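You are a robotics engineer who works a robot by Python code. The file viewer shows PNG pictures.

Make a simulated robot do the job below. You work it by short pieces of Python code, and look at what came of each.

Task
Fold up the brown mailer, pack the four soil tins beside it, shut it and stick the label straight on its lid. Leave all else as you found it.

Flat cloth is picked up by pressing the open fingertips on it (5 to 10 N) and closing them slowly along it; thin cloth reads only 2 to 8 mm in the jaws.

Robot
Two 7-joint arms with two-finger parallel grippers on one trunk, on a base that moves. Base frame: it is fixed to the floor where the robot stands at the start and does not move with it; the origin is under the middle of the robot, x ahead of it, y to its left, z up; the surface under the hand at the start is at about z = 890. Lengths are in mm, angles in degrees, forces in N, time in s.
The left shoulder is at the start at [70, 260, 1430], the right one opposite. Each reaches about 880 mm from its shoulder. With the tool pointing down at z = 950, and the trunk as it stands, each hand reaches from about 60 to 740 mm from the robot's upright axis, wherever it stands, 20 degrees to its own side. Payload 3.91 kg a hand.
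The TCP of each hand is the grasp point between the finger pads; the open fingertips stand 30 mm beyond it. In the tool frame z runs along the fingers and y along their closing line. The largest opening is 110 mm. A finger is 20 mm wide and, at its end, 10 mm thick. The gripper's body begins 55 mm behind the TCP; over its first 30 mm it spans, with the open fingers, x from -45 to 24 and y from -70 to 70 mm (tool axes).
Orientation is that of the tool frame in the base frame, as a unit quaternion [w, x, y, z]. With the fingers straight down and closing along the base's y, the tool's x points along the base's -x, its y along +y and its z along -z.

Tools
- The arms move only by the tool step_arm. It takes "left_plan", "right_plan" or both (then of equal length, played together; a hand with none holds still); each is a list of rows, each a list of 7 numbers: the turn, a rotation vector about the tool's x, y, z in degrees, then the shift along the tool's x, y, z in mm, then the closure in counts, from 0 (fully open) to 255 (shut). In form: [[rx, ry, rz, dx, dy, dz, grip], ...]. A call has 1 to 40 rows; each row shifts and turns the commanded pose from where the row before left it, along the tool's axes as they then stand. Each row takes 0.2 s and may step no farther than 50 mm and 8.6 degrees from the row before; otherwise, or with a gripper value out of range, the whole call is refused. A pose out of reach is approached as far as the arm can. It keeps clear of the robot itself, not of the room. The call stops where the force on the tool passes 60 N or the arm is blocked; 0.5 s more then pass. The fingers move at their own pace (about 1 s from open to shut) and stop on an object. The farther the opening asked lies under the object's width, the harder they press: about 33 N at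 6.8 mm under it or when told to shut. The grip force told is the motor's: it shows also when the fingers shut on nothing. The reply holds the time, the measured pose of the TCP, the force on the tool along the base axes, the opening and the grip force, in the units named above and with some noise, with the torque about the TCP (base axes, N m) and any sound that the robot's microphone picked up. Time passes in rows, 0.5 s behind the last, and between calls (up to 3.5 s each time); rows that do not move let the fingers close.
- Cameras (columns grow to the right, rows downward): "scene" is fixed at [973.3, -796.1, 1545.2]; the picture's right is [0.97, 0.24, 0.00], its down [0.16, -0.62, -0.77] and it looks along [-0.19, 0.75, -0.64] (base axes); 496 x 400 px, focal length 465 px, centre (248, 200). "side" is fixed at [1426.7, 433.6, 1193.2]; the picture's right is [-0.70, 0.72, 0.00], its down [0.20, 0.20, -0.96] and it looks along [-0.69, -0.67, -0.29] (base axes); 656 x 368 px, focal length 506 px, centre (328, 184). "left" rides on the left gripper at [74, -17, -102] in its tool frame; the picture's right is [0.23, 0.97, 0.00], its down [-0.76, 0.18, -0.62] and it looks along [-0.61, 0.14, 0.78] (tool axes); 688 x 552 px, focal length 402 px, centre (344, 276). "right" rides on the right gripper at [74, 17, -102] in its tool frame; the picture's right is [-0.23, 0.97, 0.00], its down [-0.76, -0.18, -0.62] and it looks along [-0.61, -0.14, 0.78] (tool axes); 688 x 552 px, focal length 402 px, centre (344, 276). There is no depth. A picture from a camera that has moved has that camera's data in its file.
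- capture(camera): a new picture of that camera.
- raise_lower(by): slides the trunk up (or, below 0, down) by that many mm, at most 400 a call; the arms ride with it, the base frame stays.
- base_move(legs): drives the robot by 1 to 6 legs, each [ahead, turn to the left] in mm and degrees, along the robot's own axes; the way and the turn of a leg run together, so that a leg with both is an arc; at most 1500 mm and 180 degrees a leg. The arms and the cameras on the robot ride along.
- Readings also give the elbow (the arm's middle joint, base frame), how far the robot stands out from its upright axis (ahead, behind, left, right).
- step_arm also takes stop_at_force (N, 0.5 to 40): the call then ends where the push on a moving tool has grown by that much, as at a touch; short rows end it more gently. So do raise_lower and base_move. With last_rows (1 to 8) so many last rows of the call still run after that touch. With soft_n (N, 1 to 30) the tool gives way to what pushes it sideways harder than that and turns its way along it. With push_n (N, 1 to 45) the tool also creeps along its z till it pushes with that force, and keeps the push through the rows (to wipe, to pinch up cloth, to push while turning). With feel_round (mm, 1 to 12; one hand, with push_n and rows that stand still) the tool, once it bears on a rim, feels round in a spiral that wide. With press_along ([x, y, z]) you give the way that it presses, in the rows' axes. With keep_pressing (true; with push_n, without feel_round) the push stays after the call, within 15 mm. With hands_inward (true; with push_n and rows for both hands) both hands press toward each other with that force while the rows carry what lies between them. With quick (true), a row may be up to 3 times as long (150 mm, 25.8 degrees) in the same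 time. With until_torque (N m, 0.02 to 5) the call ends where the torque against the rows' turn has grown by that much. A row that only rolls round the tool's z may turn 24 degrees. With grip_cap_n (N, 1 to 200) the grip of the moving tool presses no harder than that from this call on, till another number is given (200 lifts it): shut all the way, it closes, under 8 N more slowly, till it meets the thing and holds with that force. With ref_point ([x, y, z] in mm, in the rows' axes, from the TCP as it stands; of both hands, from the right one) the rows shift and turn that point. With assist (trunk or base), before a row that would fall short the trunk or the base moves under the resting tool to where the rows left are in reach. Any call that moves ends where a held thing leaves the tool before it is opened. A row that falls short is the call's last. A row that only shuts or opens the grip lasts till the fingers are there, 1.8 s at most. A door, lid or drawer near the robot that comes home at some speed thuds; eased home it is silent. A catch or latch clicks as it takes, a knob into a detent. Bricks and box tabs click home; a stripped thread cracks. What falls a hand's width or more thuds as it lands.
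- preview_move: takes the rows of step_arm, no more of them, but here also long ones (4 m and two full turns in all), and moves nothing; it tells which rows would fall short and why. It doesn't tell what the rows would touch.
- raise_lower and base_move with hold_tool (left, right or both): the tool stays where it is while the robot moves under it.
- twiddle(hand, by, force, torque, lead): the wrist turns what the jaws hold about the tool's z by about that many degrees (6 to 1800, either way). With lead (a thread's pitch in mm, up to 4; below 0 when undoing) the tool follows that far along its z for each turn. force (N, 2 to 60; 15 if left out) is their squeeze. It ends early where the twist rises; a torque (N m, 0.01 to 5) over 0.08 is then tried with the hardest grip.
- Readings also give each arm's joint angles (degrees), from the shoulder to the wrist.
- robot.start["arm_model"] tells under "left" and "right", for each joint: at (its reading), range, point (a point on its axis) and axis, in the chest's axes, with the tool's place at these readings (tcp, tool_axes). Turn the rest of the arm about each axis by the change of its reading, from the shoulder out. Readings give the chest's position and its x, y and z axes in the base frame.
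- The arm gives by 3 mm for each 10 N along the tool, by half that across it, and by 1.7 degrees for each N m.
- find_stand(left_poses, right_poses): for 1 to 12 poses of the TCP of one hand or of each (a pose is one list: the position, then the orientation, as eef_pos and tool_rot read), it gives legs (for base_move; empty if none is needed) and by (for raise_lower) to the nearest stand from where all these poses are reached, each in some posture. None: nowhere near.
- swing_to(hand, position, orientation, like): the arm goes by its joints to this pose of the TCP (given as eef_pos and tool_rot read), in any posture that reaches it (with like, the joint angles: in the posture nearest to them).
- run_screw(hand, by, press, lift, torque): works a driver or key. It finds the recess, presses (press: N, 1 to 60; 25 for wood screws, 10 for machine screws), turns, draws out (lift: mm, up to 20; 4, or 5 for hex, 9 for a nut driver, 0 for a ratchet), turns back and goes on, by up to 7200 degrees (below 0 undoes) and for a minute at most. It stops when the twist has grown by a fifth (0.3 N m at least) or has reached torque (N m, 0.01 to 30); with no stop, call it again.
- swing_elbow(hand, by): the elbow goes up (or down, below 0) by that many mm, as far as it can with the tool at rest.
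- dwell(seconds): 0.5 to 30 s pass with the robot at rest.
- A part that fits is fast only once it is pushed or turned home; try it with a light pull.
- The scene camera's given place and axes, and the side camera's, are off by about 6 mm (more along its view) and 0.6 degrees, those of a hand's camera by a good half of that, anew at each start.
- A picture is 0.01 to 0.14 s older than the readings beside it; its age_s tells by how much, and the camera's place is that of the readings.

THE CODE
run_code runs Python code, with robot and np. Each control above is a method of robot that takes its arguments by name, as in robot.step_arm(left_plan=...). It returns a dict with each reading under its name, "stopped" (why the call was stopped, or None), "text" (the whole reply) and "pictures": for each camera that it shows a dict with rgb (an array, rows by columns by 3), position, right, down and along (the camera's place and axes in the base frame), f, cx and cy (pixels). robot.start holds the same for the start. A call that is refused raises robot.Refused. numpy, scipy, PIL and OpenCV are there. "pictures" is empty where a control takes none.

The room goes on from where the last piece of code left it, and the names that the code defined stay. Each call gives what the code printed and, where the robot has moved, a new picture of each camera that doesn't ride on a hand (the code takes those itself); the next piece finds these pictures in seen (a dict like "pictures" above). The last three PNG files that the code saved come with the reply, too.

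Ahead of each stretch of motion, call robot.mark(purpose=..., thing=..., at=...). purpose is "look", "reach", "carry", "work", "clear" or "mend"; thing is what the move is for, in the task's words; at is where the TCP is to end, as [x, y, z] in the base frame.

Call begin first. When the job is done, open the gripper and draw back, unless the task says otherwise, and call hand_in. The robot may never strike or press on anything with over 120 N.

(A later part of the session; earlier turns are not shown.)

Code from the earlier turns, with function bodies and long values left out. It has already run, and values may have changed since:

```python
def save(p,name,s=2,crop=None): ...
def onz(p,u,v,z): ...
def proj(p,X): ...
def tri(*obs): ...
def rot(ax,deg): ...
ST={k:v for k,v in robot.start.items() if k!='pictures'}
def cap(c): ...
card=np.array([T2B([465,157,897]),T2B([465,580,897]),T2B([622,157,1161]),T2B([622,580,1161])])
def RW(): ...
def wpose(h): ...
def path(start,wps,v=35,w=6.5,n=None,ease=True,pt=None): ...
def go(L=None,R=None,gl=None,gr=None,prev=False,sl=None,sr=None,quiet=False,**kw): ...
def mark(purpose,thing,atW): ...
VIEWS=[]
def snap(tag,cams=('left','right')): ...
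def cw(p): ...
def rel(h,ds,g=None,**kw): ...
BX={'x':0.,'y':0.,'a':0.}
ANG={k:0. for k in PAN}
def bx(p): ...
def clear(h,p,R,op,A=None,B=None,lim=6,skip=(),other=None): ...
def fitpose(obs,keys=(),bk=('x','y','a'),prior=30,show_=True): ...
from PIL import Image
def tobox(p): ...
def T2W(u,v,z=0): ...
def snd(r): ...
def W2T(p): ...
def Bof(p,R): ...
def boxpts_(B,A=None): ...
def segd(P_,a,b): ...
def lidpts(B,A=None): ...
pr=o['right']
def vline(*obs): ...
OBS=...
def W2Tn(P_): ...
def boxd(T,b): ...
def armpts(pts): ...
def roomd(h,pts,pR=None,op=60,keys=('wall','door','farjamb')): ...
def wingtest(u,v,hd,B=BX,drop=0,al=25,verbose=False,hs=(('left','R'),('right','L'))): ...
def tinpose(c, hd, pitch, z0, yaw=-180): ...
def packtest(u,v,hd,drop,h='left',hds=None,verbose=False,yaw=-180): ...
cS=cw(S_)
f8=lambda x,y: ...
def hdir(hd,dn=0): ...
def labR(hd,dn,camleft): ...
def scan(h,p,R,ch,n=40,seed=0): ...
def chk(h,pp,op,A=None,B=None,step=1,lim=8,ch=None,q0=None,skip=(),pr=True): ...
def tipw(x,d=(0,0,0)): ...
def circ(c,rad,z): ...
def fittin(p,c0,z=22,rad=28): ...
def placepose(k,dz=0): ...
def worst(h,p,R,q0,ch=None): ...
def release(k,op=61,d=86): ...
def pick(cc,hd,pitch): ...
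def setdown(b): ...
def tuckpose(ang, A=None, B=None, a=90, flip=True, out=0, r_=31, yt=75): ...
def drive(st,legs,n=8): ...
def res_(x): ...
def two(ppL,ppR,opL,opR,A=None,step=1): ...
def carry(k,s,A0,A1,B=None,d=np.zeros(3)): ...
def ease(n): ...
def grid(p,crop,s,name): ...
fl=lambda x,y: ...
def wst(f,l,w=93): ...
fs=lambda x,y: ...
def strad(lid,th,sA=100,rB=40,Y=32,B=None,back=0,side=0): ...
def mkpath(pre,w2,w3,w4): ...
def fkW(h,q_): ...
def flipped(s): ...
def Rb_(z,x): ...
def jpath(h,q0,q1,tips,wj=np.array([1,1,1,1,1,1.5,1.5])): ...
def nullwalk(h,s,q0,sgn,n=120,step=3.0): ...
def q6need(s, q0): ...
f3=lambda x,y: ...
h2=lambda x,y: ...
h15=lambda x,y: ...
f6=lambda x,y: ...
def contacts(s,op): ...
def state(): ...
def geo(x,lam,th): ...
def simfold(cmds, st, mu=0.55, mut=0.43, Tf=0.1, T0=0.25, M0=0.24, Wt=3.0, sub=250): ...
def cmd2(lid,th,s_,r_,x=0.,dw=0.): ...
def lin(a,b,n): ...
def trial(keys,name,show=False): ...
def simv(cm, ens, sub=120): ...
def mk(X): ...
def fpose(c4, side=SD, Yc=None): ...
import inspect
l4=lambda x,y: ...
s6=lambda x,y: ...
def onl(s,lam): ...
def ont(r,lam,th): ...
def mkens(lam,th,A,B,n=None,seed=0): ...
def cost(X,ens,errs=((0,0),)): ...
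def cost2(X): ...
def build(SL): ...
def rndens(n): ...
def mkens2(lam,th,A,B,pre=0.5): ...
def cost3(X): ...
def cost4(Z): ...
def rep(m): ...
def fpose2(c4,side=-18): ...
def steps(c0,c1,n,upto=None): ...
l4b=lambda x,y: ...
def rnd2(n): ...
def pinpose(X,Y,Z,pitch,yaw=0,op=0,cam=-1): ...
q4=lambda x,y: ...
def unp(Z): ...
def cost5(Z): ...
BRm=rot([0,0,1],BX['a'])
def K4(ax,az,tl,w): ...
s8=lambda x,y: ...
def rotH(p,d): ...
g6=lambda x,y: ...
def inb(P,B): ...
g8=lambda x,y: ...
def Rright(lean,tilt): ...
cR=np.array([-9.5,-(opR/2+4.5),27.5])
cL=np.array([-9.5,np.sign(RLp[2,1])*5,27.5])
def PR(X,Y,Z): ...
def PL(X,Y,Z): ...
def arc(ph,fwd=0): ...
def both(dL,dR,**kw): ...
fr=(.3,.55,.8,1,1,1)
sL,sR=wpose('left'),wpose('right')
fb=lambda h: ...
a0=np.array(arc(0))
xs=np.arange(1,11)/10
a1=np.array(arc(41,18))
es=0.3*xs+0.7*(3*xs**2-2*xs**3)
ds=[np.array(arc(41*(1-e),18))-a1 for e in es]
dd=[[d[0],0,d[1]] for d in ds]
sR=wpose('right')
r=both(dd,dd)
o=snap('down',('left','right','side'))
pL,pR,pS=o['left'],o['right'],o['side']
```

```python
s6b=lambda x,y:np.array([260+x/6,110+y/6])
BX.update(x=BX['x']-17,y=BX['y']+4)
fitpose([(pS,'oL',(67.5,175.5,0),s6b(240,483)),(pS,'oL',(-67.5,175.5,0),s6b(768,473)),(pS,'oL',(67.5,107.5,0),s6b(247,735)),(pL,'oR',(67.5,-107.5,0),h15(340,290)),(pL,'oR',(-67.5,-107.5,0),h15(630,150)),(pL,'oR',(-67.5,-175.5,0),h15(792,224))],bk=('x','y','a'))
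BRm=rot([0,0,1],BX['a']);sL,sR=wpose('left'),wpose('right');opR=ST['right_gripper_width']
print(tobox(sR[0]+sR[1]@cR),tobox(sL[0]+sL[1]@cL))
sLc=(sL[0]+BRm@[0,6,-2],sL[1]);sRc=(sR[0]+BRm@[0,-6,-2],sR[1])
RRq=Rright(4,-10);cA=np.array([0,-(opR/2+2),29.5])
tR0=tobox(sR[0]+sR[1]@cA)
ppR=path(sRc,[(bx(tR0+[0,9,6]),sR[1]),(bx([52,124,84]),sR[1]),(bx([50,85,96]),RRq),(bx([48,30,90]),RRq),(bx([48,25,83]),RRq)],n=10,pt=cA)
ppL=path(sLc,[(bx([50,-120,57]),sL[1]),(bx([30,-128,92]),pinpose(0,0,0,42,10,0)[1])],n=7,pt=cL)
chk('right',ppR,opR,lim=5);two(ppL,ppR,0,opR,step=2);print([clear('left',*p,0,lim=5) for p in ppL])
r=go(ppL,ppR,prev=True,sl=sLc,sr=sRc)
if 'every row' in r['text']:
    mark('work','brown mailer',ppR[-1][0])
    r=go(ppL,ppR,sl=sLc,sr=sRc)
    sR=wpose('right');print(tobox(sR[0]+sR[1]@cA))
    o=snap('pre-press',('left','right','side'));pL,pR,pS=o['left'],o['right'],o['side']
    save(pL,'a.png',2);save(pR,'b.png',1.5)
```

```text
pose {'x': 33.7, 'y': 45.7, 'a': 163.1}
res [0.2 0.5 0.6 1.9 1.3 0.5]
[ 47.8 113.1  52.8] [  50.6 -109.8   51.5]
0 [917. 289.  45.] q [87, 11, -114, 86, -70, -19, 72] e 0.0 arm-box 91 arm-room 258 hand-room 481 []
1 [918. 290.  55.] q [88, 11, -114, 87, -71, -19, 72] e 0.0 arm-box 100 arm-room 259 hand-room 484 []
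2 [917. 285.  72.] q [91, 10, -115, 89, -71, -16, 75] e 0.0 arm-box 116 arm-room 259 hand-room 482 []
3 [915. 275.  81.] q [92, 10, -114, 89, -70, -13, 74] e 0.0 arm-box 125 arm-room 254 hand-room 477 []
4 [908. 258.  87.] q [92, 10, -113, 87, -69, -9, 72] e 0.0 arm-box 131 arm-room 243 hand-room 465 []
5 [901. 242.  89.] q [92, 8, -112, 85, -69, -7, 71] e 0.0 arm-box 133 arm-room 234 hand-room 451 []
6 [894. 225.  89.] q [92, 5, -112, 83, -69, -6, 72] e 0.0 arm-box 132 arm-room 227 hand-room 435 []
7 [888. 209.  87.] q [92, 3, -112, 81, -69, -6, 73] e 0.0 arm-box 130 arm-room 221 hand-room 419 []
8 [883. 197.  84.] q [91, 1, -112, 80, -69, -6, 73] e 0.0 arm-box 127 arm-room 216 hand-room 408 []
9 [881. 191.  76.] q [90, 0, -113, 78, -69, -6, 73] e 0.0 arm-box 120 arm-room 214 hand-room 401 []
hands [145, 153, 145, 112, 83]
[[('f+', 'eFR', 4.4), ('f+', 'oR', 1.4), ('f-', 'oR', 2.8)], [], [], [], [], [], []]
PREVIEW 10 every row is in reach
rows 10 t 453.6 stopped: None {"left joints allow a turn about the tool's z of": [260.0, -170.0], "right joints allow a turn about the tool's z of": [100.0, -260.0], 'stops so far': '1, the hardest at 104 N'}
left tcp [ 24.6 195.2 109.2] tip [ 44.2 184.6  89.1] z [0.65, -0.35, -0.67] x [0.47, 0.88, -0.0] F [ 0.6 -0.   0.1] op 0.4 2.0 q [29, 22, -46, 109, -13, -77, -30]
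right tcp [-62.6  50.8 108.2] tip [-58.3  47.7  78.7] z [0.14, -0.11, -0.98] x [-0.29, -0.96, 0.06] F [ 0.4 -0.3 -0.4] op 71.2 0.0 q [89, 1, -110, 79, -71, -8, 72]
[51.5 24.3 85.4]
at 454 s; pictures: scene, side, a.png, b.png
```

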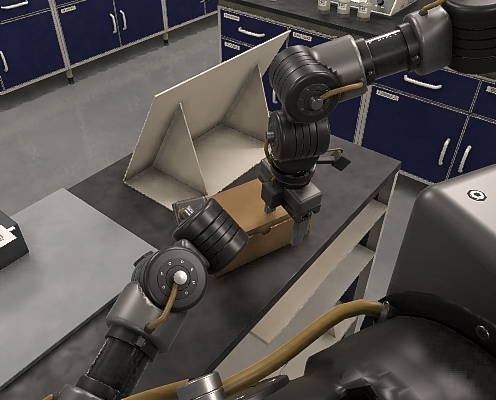

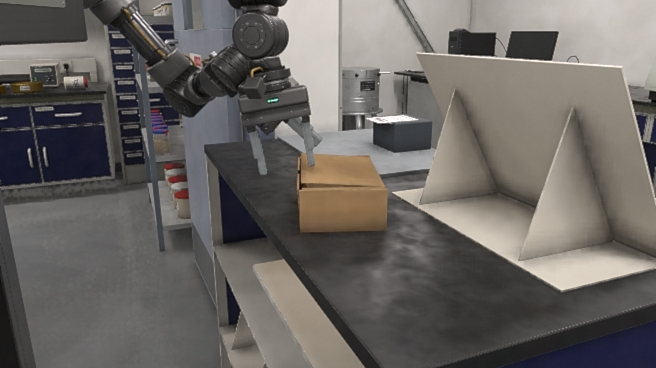

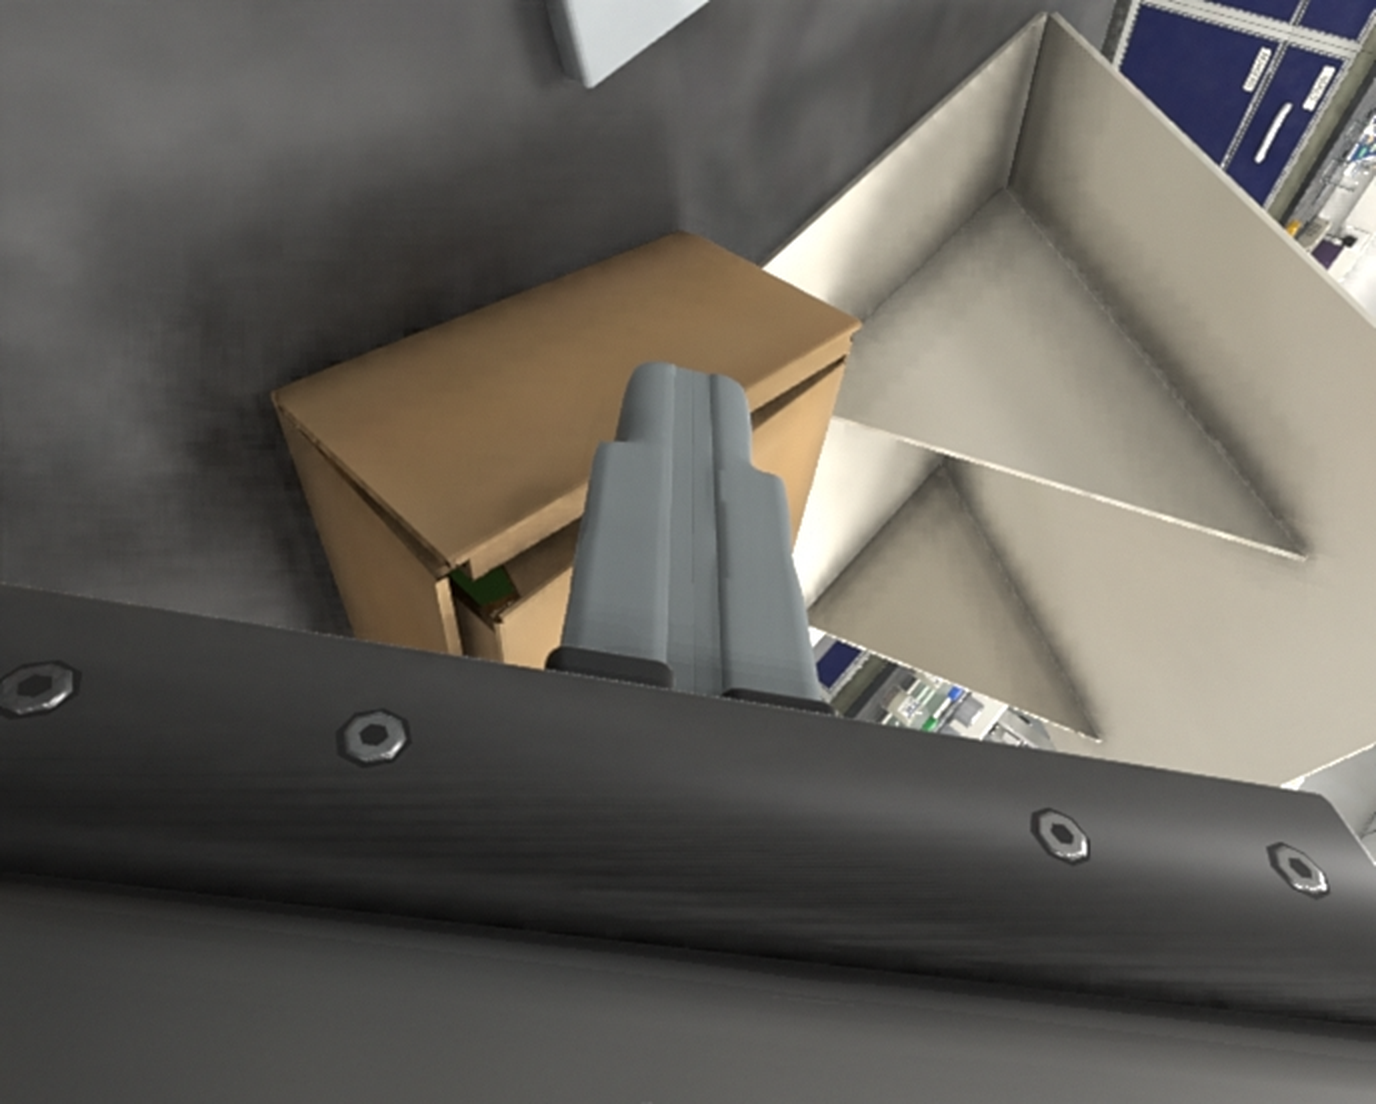

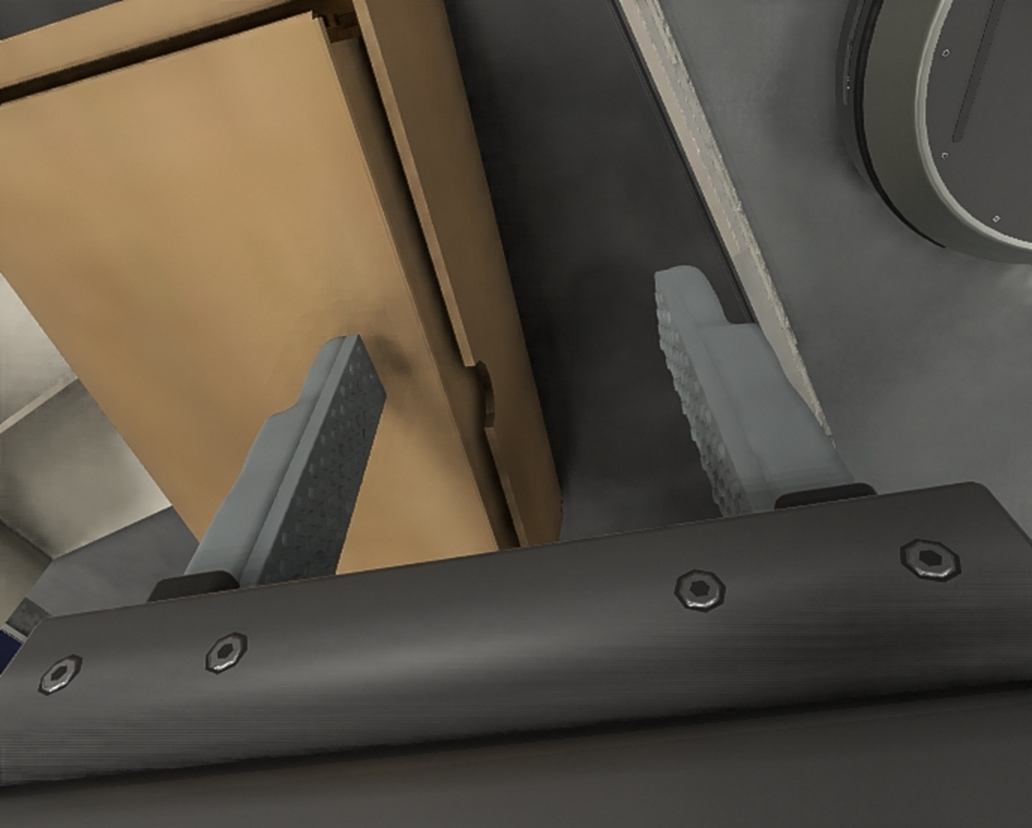

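```python
mark('work','brown mailer',sR[0]+[0,0,-18])
zs=[3,5.5]+list(np.arange(7.5,29,2.0))
r=rel('right',[BRm@np.array([-2*min(1,z/6),0,-z]) for z in zs],stop_at_force=15);print(snd(r))
sR=wpose('right');print(tobox(sR[0]+sR[1]@cA))
o=snap('press',('left','right','side'));pL,pR,pS=o['left'],o['right'],o['side']
save(pL,'a.png',1.5);save(pR,'b.png',1.5);grid(pS,(270,120,410,245),8,'c.png')
```

```text
rows 13 t 456.9 stopped: stopped in row 13 (right hand): the force on the tool changed by as much as was asked; the commanded pose now lies on the row's line, as far along as the tool got {"right joints allow a turn about the tool's z of": [110.0, -260.0], 'stops so far': '1, the hardest at 104 N', 'stopped in row 13 (right hand)': "the force on the tool changed by as much as was asked; the commanded pose now lies on the row's line, as far along as the tool got"}
left tcp [ 23.5 197.1 110.2] tip [ 43.  186.5  90.1] z [0.65, -0.35, -0.67] x [0.47, 0.88, -0.0] F [-0.   0.4  1.2] op 0.4 1.8 q [29, 22, -46, 109, -13, -77, -30]
right tcp [-59.8  50.7  88.6] tip [-55.   47.5  59.2] z [0.16, -0.11, -0.98] x [-0.29, -0.96, 0.06] F [-1.2 -0.   3.2] op 70.9 0.0 q [87, 1, -110, 78, -69, -10, 70]
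[]
None
[48.5 23.5 66.6]
at 457 s; pictures: scene, side, a.png, b.png, c.png
```

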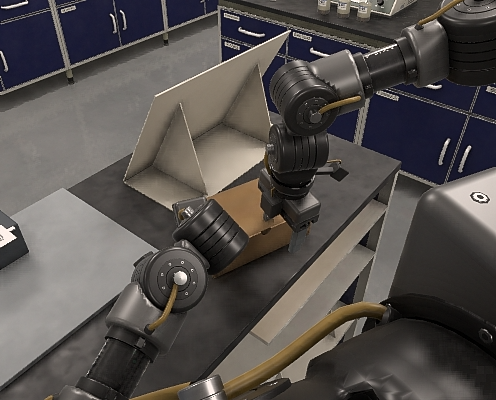

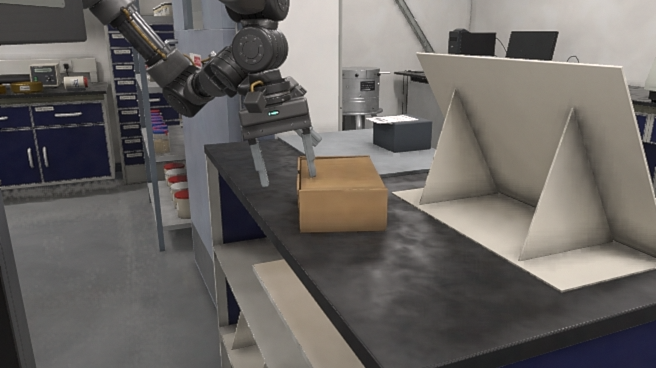

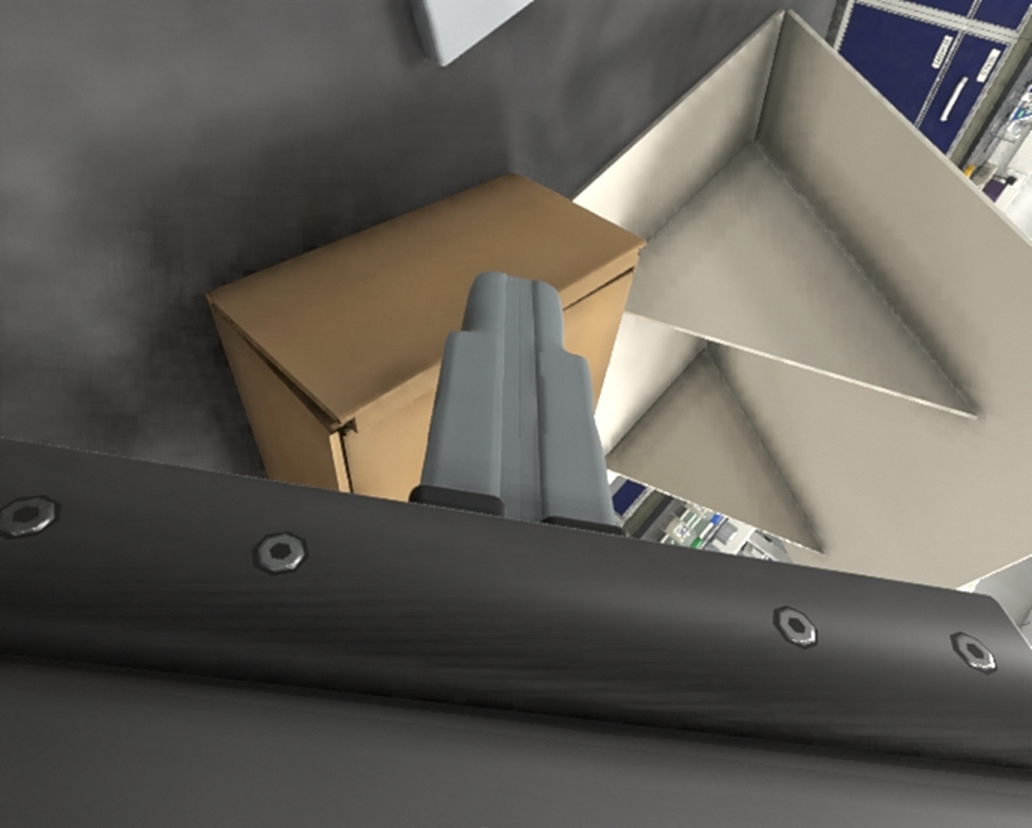

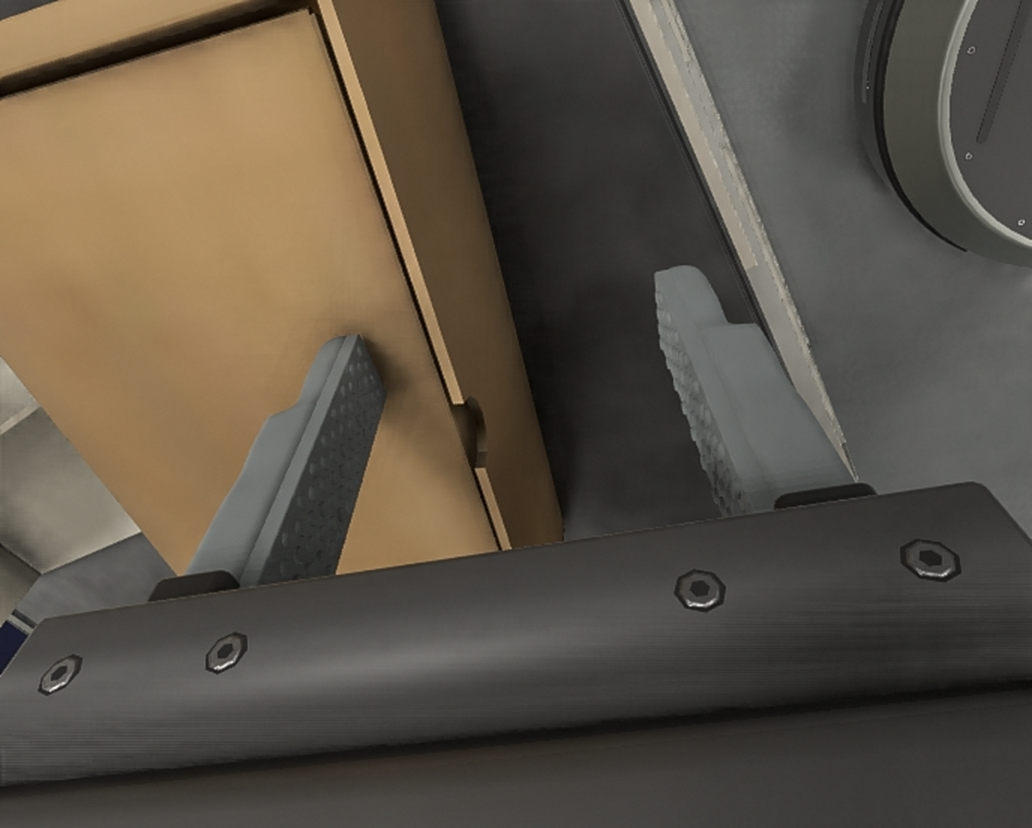

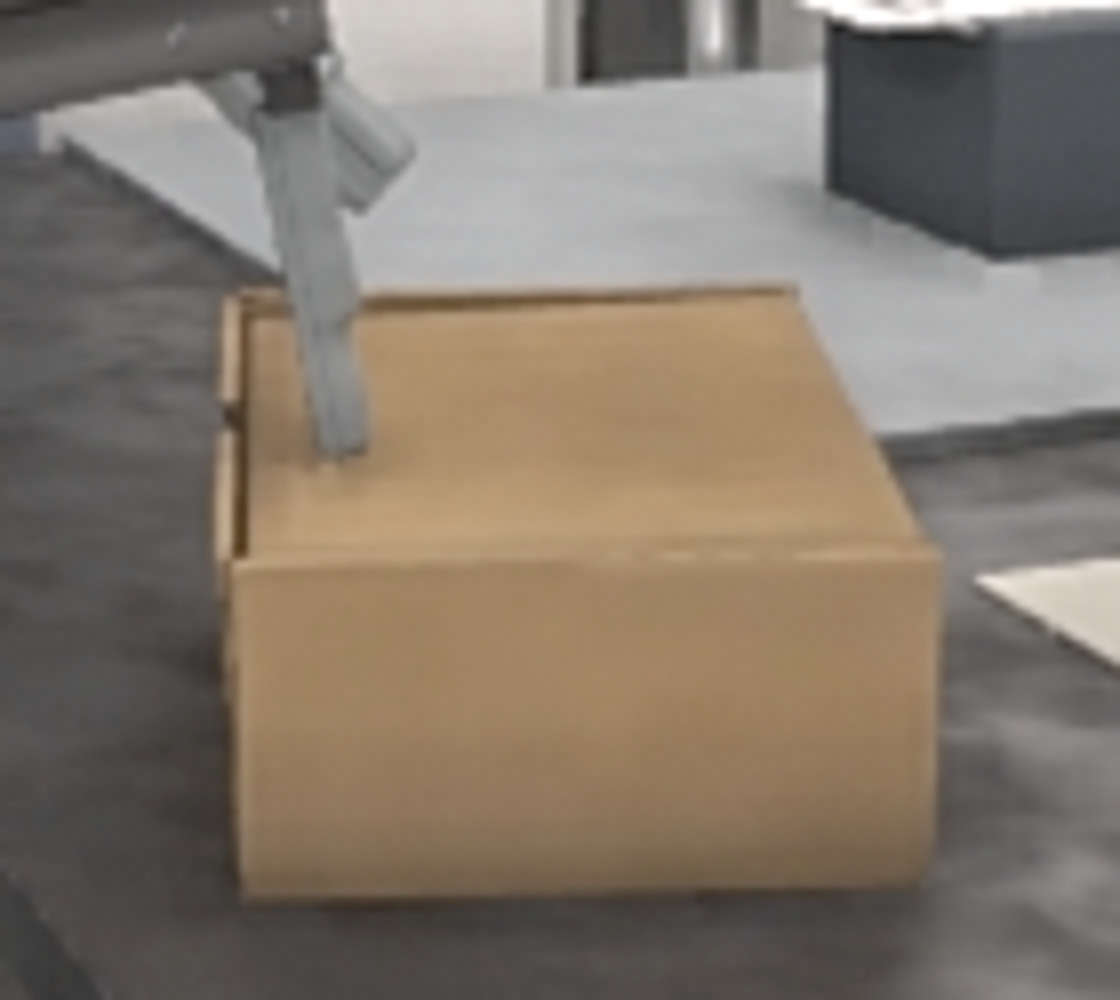

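```python
ANG['lid']=92.2;ANG['tuck']=86;ANG['wL']=ANG['wR']=88
Lc=T2W(500,-160,83);Cc=T2W(500,370,150)
def vis(P):
    out=[]
    for i,v in enumerate(VIEWS):
        c=cw(v);d=(P-c['position'])@c['along']
        if d>30:
            uv=proj(c,P);H_,W_=v['rgb'].shape[:2]
            if 0<uv[0]<W_ and 0<uv[1]<(H_ if v['cam'] in('side','scene') else 300): out.append((i,v['tag'],v['cam'],int(d),uv.round().astype(int).tolist(),W2T(c['position']).round().astype(int).tolist()))
    return out
for x in vis(Lc):
    if x[2] not in('side',): print(x)
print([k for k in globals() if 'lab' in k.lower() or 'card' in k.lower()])
import os;print([f for f in os.listdir('.') if f.endswith('.png')])
```

```text
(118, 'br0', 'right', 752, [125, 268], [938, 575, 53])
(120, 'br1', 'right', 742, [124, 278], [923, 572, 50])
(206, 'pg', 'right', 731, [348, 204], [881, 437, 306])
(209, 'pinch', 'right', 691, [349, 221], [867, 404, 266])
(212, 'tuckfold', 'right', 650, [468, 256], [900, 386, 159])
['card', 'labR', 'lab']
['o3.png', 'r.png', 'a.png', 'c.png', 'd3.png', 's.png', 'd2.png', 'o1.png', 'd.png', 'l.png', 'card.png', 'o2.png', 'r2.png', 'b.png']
at 457 s; pictures: none, as the robot has not moved
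```

```python
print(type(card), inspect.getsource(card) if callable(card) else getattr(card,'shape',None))
print(Image.open('card.png').size)
Image.open('card.png').save('a.png')
for x in vis(T2W(540,-160,83))+vis(T2W(540,-130,83)):
    if x[2]=='left' or x[2]=='scene': print(x)
print([(i,v['tag'],v['cam']) for i,v in enumerate(VIEWS)][:30])
grid(VIEWS[201],(0,170,130,330),8,'b.png')
```

```text
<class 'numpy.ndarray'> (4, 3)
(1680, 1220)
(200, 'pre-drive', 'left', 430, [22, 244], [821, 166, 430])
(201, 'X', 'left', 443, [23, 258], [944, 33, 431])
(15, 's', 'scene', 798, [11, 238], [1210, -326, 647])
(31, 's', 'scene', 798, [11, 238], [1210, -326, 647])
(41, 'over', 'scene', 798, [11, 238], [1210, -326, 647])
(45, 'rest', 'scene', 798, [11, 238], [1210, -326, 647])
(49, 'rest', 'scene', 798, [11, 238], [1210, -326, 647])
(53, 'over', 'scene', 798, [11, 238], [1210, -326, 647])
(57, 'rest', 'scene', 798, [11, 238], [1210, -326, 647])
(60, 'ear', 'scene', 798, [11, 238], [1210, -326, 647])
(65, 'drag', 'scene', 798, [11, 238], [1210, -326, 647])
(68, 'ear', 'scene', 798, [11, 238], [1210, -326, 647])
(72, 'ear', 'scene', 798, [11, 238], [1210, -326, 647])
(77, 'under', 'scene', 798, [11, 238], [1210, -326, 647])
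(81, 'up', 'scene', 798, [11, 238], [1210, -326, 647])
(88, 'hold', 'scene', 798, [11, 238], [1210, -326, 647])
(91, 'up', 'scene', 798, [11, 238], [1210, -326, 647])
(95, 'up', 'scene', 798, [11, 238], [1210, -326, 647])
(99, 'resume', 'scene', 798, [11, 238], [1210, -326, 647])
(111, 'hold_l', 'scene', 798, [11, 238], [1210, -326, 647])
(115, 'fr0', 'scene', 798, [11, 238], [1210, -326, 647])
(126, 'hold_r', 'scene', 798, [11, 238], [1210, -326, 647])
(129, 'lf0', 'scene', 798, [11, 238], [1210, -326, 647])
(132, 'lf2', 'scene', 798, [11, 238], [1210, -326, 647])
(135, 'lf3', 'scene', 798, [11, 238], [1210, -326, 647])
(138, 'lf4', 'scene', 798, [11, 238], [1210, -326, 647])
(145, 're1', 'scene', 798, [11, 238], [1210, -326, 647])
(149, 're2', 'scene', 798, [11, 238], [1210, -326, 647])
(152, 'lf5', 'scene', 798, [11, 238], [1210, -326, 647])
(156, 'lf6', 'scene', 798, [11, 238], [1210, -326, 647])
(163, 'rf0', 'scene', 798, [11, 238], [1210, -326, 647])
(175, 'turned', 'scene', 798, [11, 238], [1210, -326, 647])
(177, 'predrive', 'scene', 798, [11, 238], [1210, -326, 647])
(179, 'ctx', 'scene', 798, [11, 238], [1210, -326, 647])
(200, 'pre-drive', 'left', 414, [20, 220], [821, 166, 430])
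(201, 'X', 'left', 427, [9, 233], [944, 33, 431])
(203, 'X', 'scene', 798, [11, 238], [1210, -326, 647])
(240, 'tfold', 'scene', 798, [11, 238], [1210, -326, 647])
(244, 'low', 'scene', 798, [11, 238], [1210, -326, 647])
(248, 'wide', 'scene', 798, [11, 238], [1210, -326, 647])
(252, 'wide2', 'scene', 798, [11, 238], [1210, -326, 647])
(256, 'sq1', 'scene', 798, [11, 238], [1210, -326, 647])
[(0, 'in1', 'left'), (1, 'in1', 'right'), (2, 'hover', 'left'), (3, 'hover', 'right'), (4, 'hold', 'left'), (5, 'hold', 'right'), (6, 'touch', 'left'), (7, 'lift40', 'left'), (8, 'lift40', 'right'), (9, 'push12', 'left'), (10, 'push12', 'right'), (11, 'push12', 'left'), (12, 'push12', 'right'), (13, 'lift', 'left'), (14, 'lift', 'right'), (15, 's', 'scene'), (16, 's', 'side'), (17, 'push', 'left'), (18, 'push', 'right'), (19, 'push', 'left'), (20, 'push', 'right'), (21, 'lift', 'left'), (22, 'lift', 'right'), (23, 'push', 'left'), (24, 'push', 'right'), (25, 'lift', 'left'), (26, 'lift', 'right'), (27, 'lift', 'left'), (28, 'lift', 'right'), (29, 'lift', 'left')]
at 457 s; pictures: a.png, b.png
```

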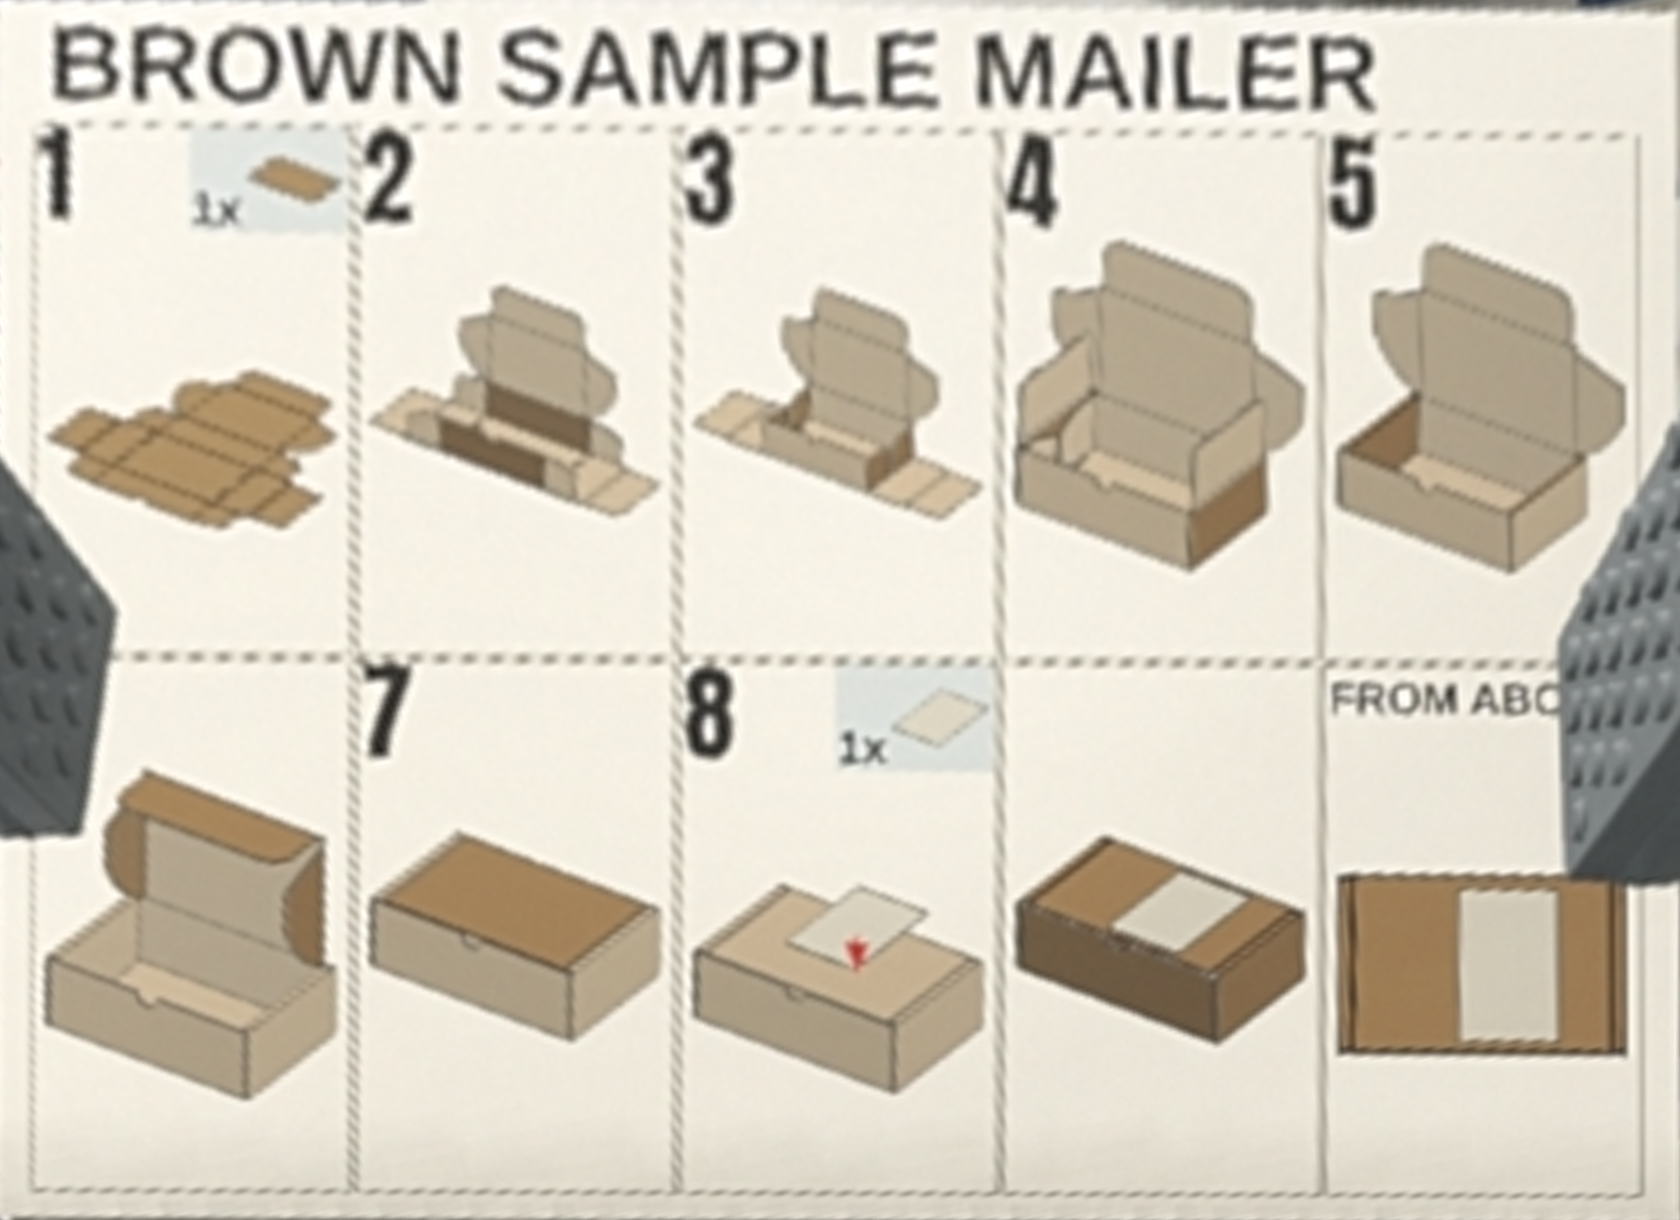

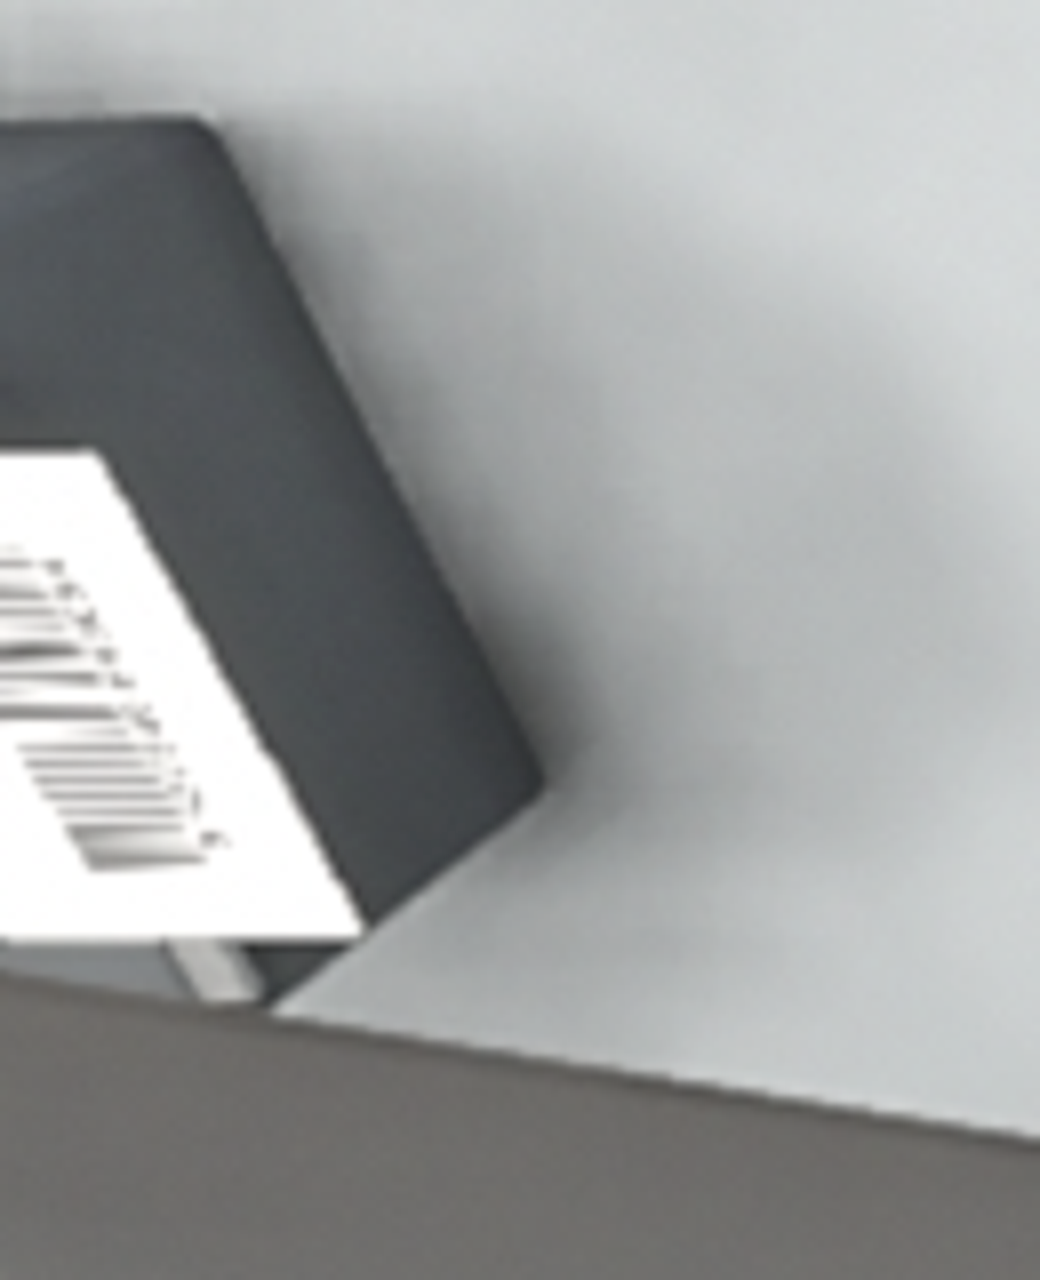

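```python
grid(VIEWS[200],(0,170,130,330),8,'a.png')
pC=cap('scene');pS=cap('side')
grid(pC,(0,200,70,290),12,'b.png');grid(pS,(360,105,445,160),14,'c.png')
```

```text
at 457 s; pictures: a.png, b.png, c.png
```

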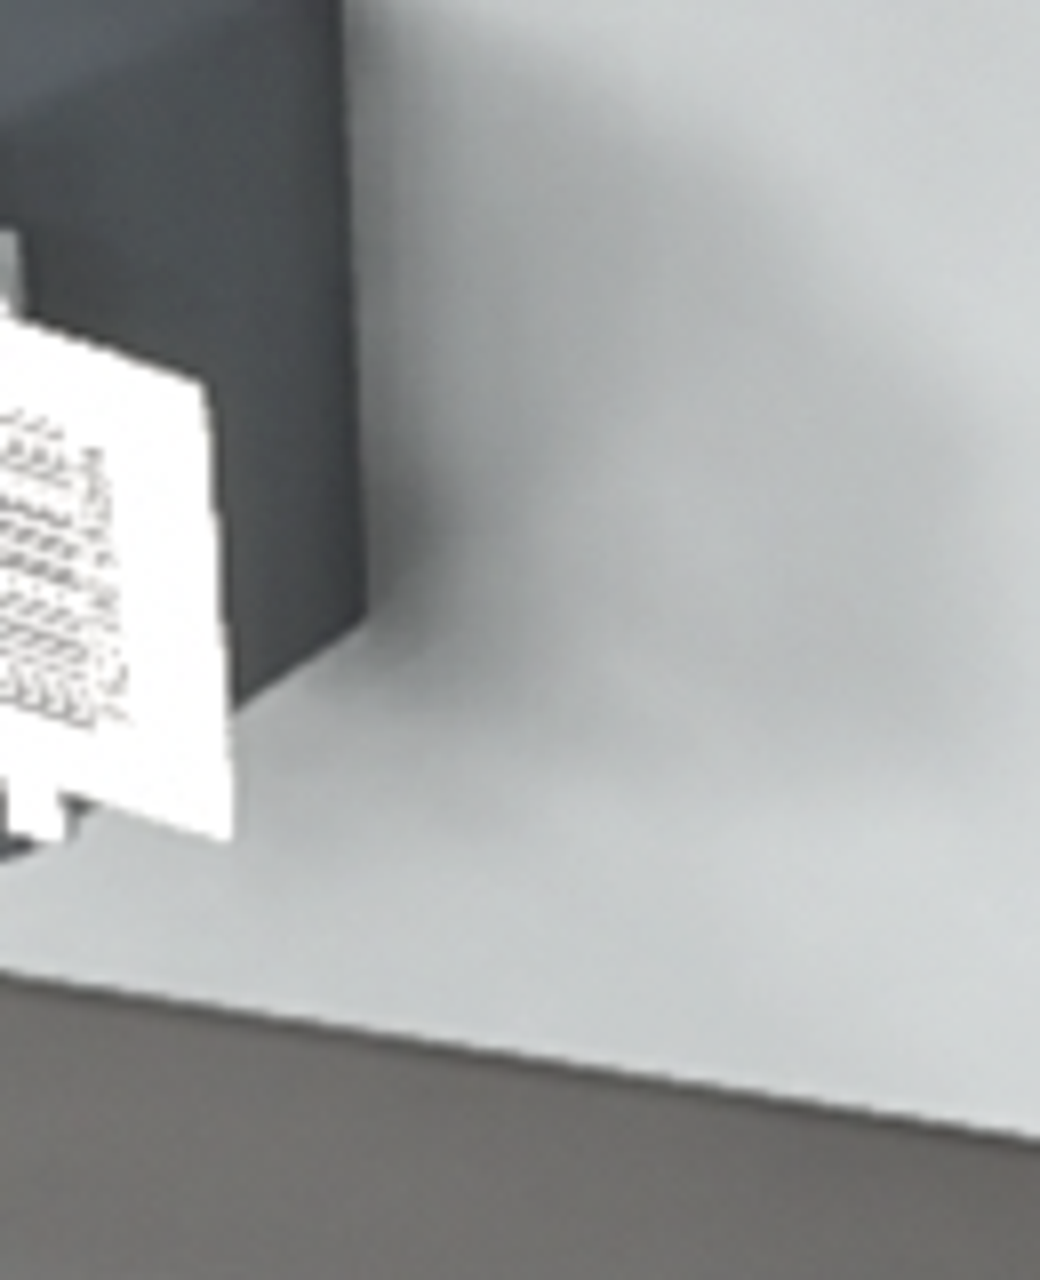

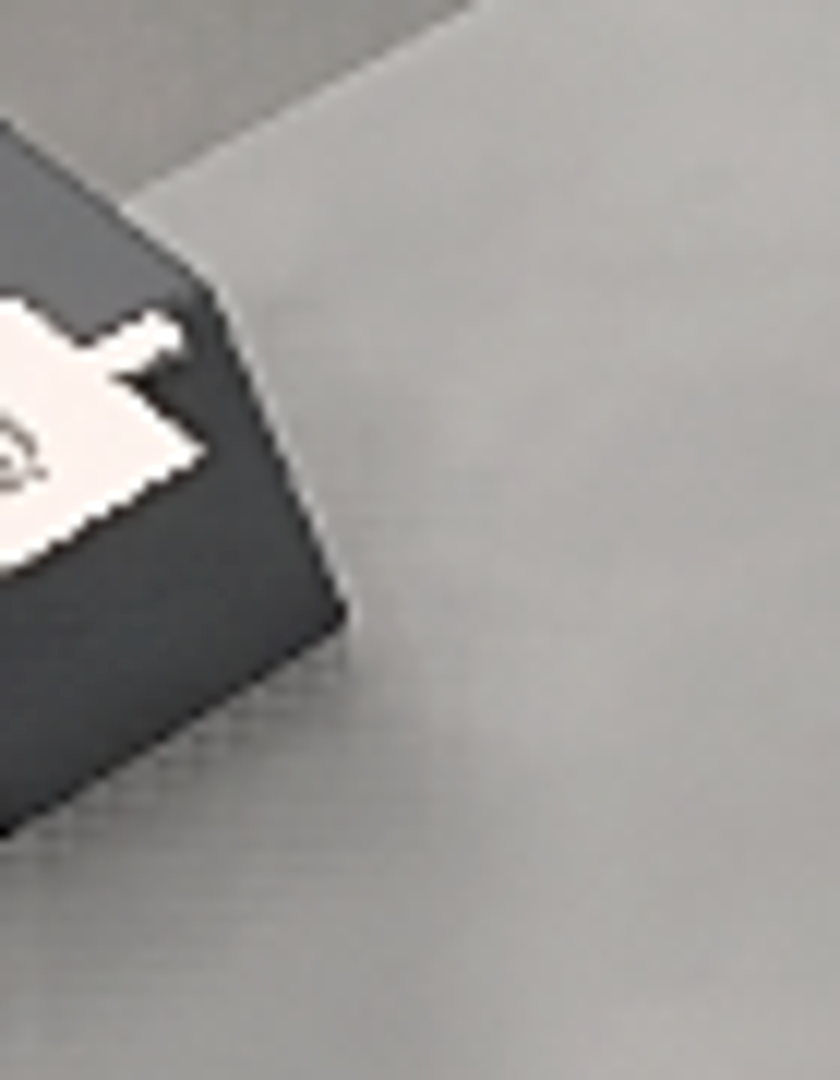

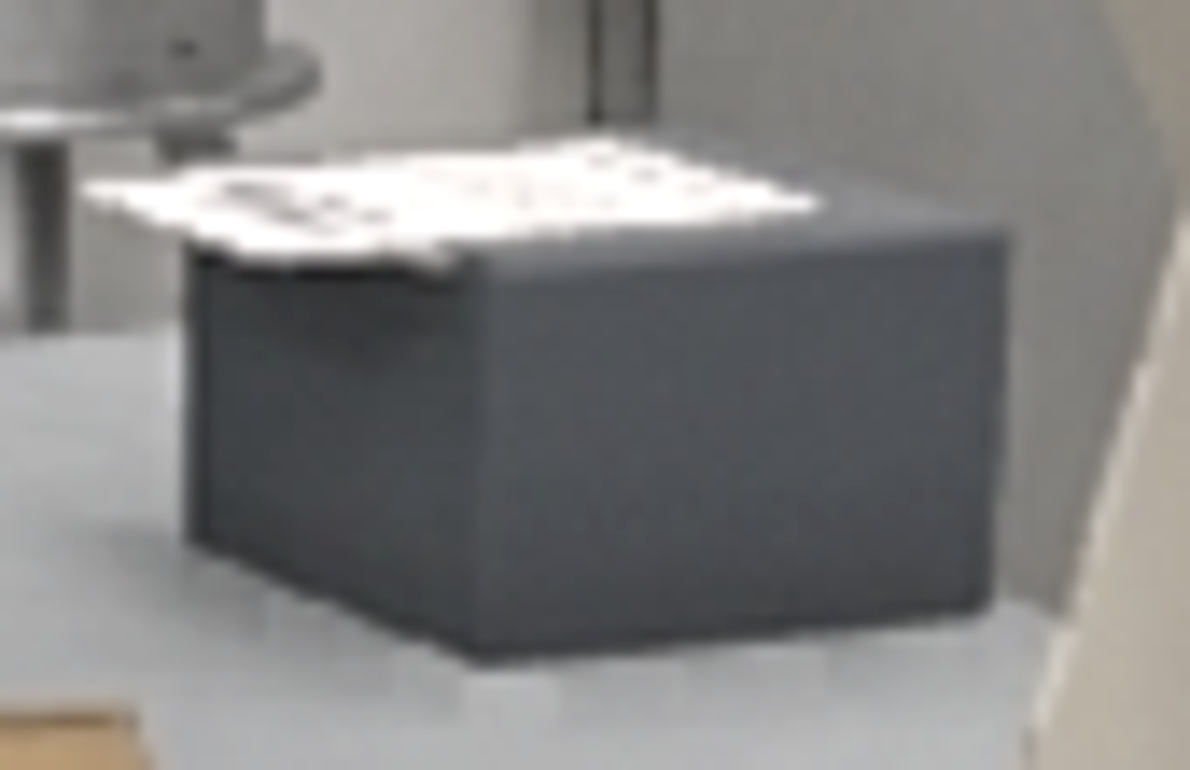

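```python
c200,c201,cS,cC=cw(VIEWS[200]),cw(VIEWS[201]),cw(pS),cw(pC)
f8=lambda c,x,y:(c,x/8,170+y/8);f12=lambda x,y:(cC,x/12,200+y/12);f14=lambda x,y:(cS,360+x/14,105+y/14)
def pr(nm,*o): X,e=tri(*o);print(nm,W2T(X).round(1),e);return X
L1=pr('near right corner',f8(c200,205,385),f8(c201,97,450),f12(205,450),f14(235,262))
L2=pr('near left corner',f8(c200,232,842),f8(c201,366,937),f14(75,190))
pr('near right corner, hand only',f8(c200,205,385),f8(c201,97,450));pr('near left corner, hand only',f8(c200,232,842),f8(c201,366,937))
pr('block front right foot',f8(c201,212,118),f12(350,620),f14(480,665));pr('block front left foot',f8(c200,368,620),f8(c201,545,785),f14(188,545))
pr('block top front right',f12(212,285),f14(485,268))
for nm,uv in (('far right',(820,203)),('far left',(608,138))): print(nm,W2T(onz(cS,*f14(*uv)[1:],83)).round(1))
for nm,uv in (('side edge',(0,285)),('side edge',(205,450)),('near edge',(0,578)),('bar end a',(160,310)),('bar end b',(187,340))): print(nm,W2T(onz(cC,*f12(*uv)[1:],82)).round(1))
for nm,uv in (('edge',(0,450)),('edge',(97,450)),('edge',(0,940)),('edge',(366,937)),('bar',(162,940)),('bar',(237,940))): print(nm,W2T(onz(c201,*f8(c201,*uv)[1:],81)).round(1))
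print(OBS)
```

```text
Traceback (most recent call last):
  File "code305", line 1, in <module>
    c200,c201,cS,cC=cw(VIEWS[200]),cw(VIEWS[201]),cw(pS),cw(pC)
                                                  ~~^^^^
  File "code25", line 4, in cw
    c=corr(p,DC[p['cam']]);o=dict(c)
                ~^^^^^^^
KeyError: 'cam'
at 457 s; pictures: none, as the robot has not moved
```

```python
pS=dict(pS,cam='side');pC=dict(pC,cam='scene')
c200,c201,cS,cC=cw(VIEWS[200]),cw(VIEWS[201]),cw(pS),cw(pC)
f8=lambda c,x,y:(c,x/8,170+y/8);f12=lambda x,y:(cC,x/12,200+y/12);f14=lambda x,y:(cS,360+x/14,105+y/14)
def pr(nm,*o): X,e=tri(*o);print(nm,W2T(X).round(1),e);return X
L1=pr('near right corner',f8(c200,205,385),f8(c201,97,450),f12(205,450),f14(235,262))
L2=pr('near left corner',f8(c200,232,842),f8(c201,366,937),f14(75,190))
pr('near right corner, hand only',f8(c200,205,385),f8(c201,97,450));pr('near left corner, hand only',f8(c200,232,842),f8(c201,366,937))
pr('block front right foot',f8(c201,212,118),f12(350,620),f14(480,665));pr('block front left foot',f8(c200,368,620),f8(c201,545,785),f14(188,545))
pr('block top front right',f12(212,285),f14(485,268))
for nm,uv in (('far right',(820,203)),('far left',(608,138))): print(nm,W2T(onz(cS,*f14(*uv)[1:],83)).round(1))
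for nm,uv in (('side edge',(0,285)),('side edge',(205,450)),('near edge',(0,578)),('bar end a',(160,310)),('bar end b',(187,340))): print(nm,W2T(onz(cC,*f12(*uv)[1:],82)).round(1))
for nm,uv in (('edge',(0,450)),('edge',(97,450)),('edge',(0,940)),('edge',(366,937)),('bar',(162,940)),('bar',(237,940))): print(nm,W2T(onz(c201,*f8(c201,*uv)[1:],81)).round(1))
print(OBS)
```

```text
near right corner [ 550.4 -123.4   84. ] [2.9, 2.1, 1.7, 5.9]
near left corner [ 547.5 -200.3   82.7] [1.9, 0.9, 2.1]
near right corner, hand only [ 548.8 -122.1   85.2] [1.0, 1.0]
near left corner, hand only [ 546.9 -199.7   83.5] [1.1, 1.1]
block front right foot [ 514.4 -102.9   10.2] [1.3, 0.9, 1.5]
block front left foot [ 512.9 -219.3    9.1] [2.0, 1.7, 2.0]
block top front right [ 516.3 -103.7   81.8] [1.4, 1.4]
far right [ 435.1 -127.2   83. ]
far left [ 432.8 -206.8   83. ]
side edge [ 490.  -122.7   82. ]
side edge [ 545.5 -122.7   82. ]
near edge [ 546.5 -154.5   82. ]
bar end a [ 513.4 -110.8   82. ]
bar end b [ 522.4 -111.9   82. ]
edge [ 531.2 -122.9   81. ]
edge [ 545.4 -123.2   81. ]
edge [ 485.7 -201.    81. ]
edge [ 545.5 -200.4   81. ]
bar [ 512.3 -200.9   81. ]
bar [ 524.5 -200.9   81. ]
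{'wall': (515, 800, -600, -435, -900, 2000), 'door': (790, 850, -1500, -585, -900, 2000), 'farjamb': (1795, 3000, -600, -450, -900, 2000), 'block': (403, 555, -228, -104, 0, 84), 'stand': (380, 640, 150, 584, 0, 272)}
at 457 s; pictures: none, as the robot has not moved
```

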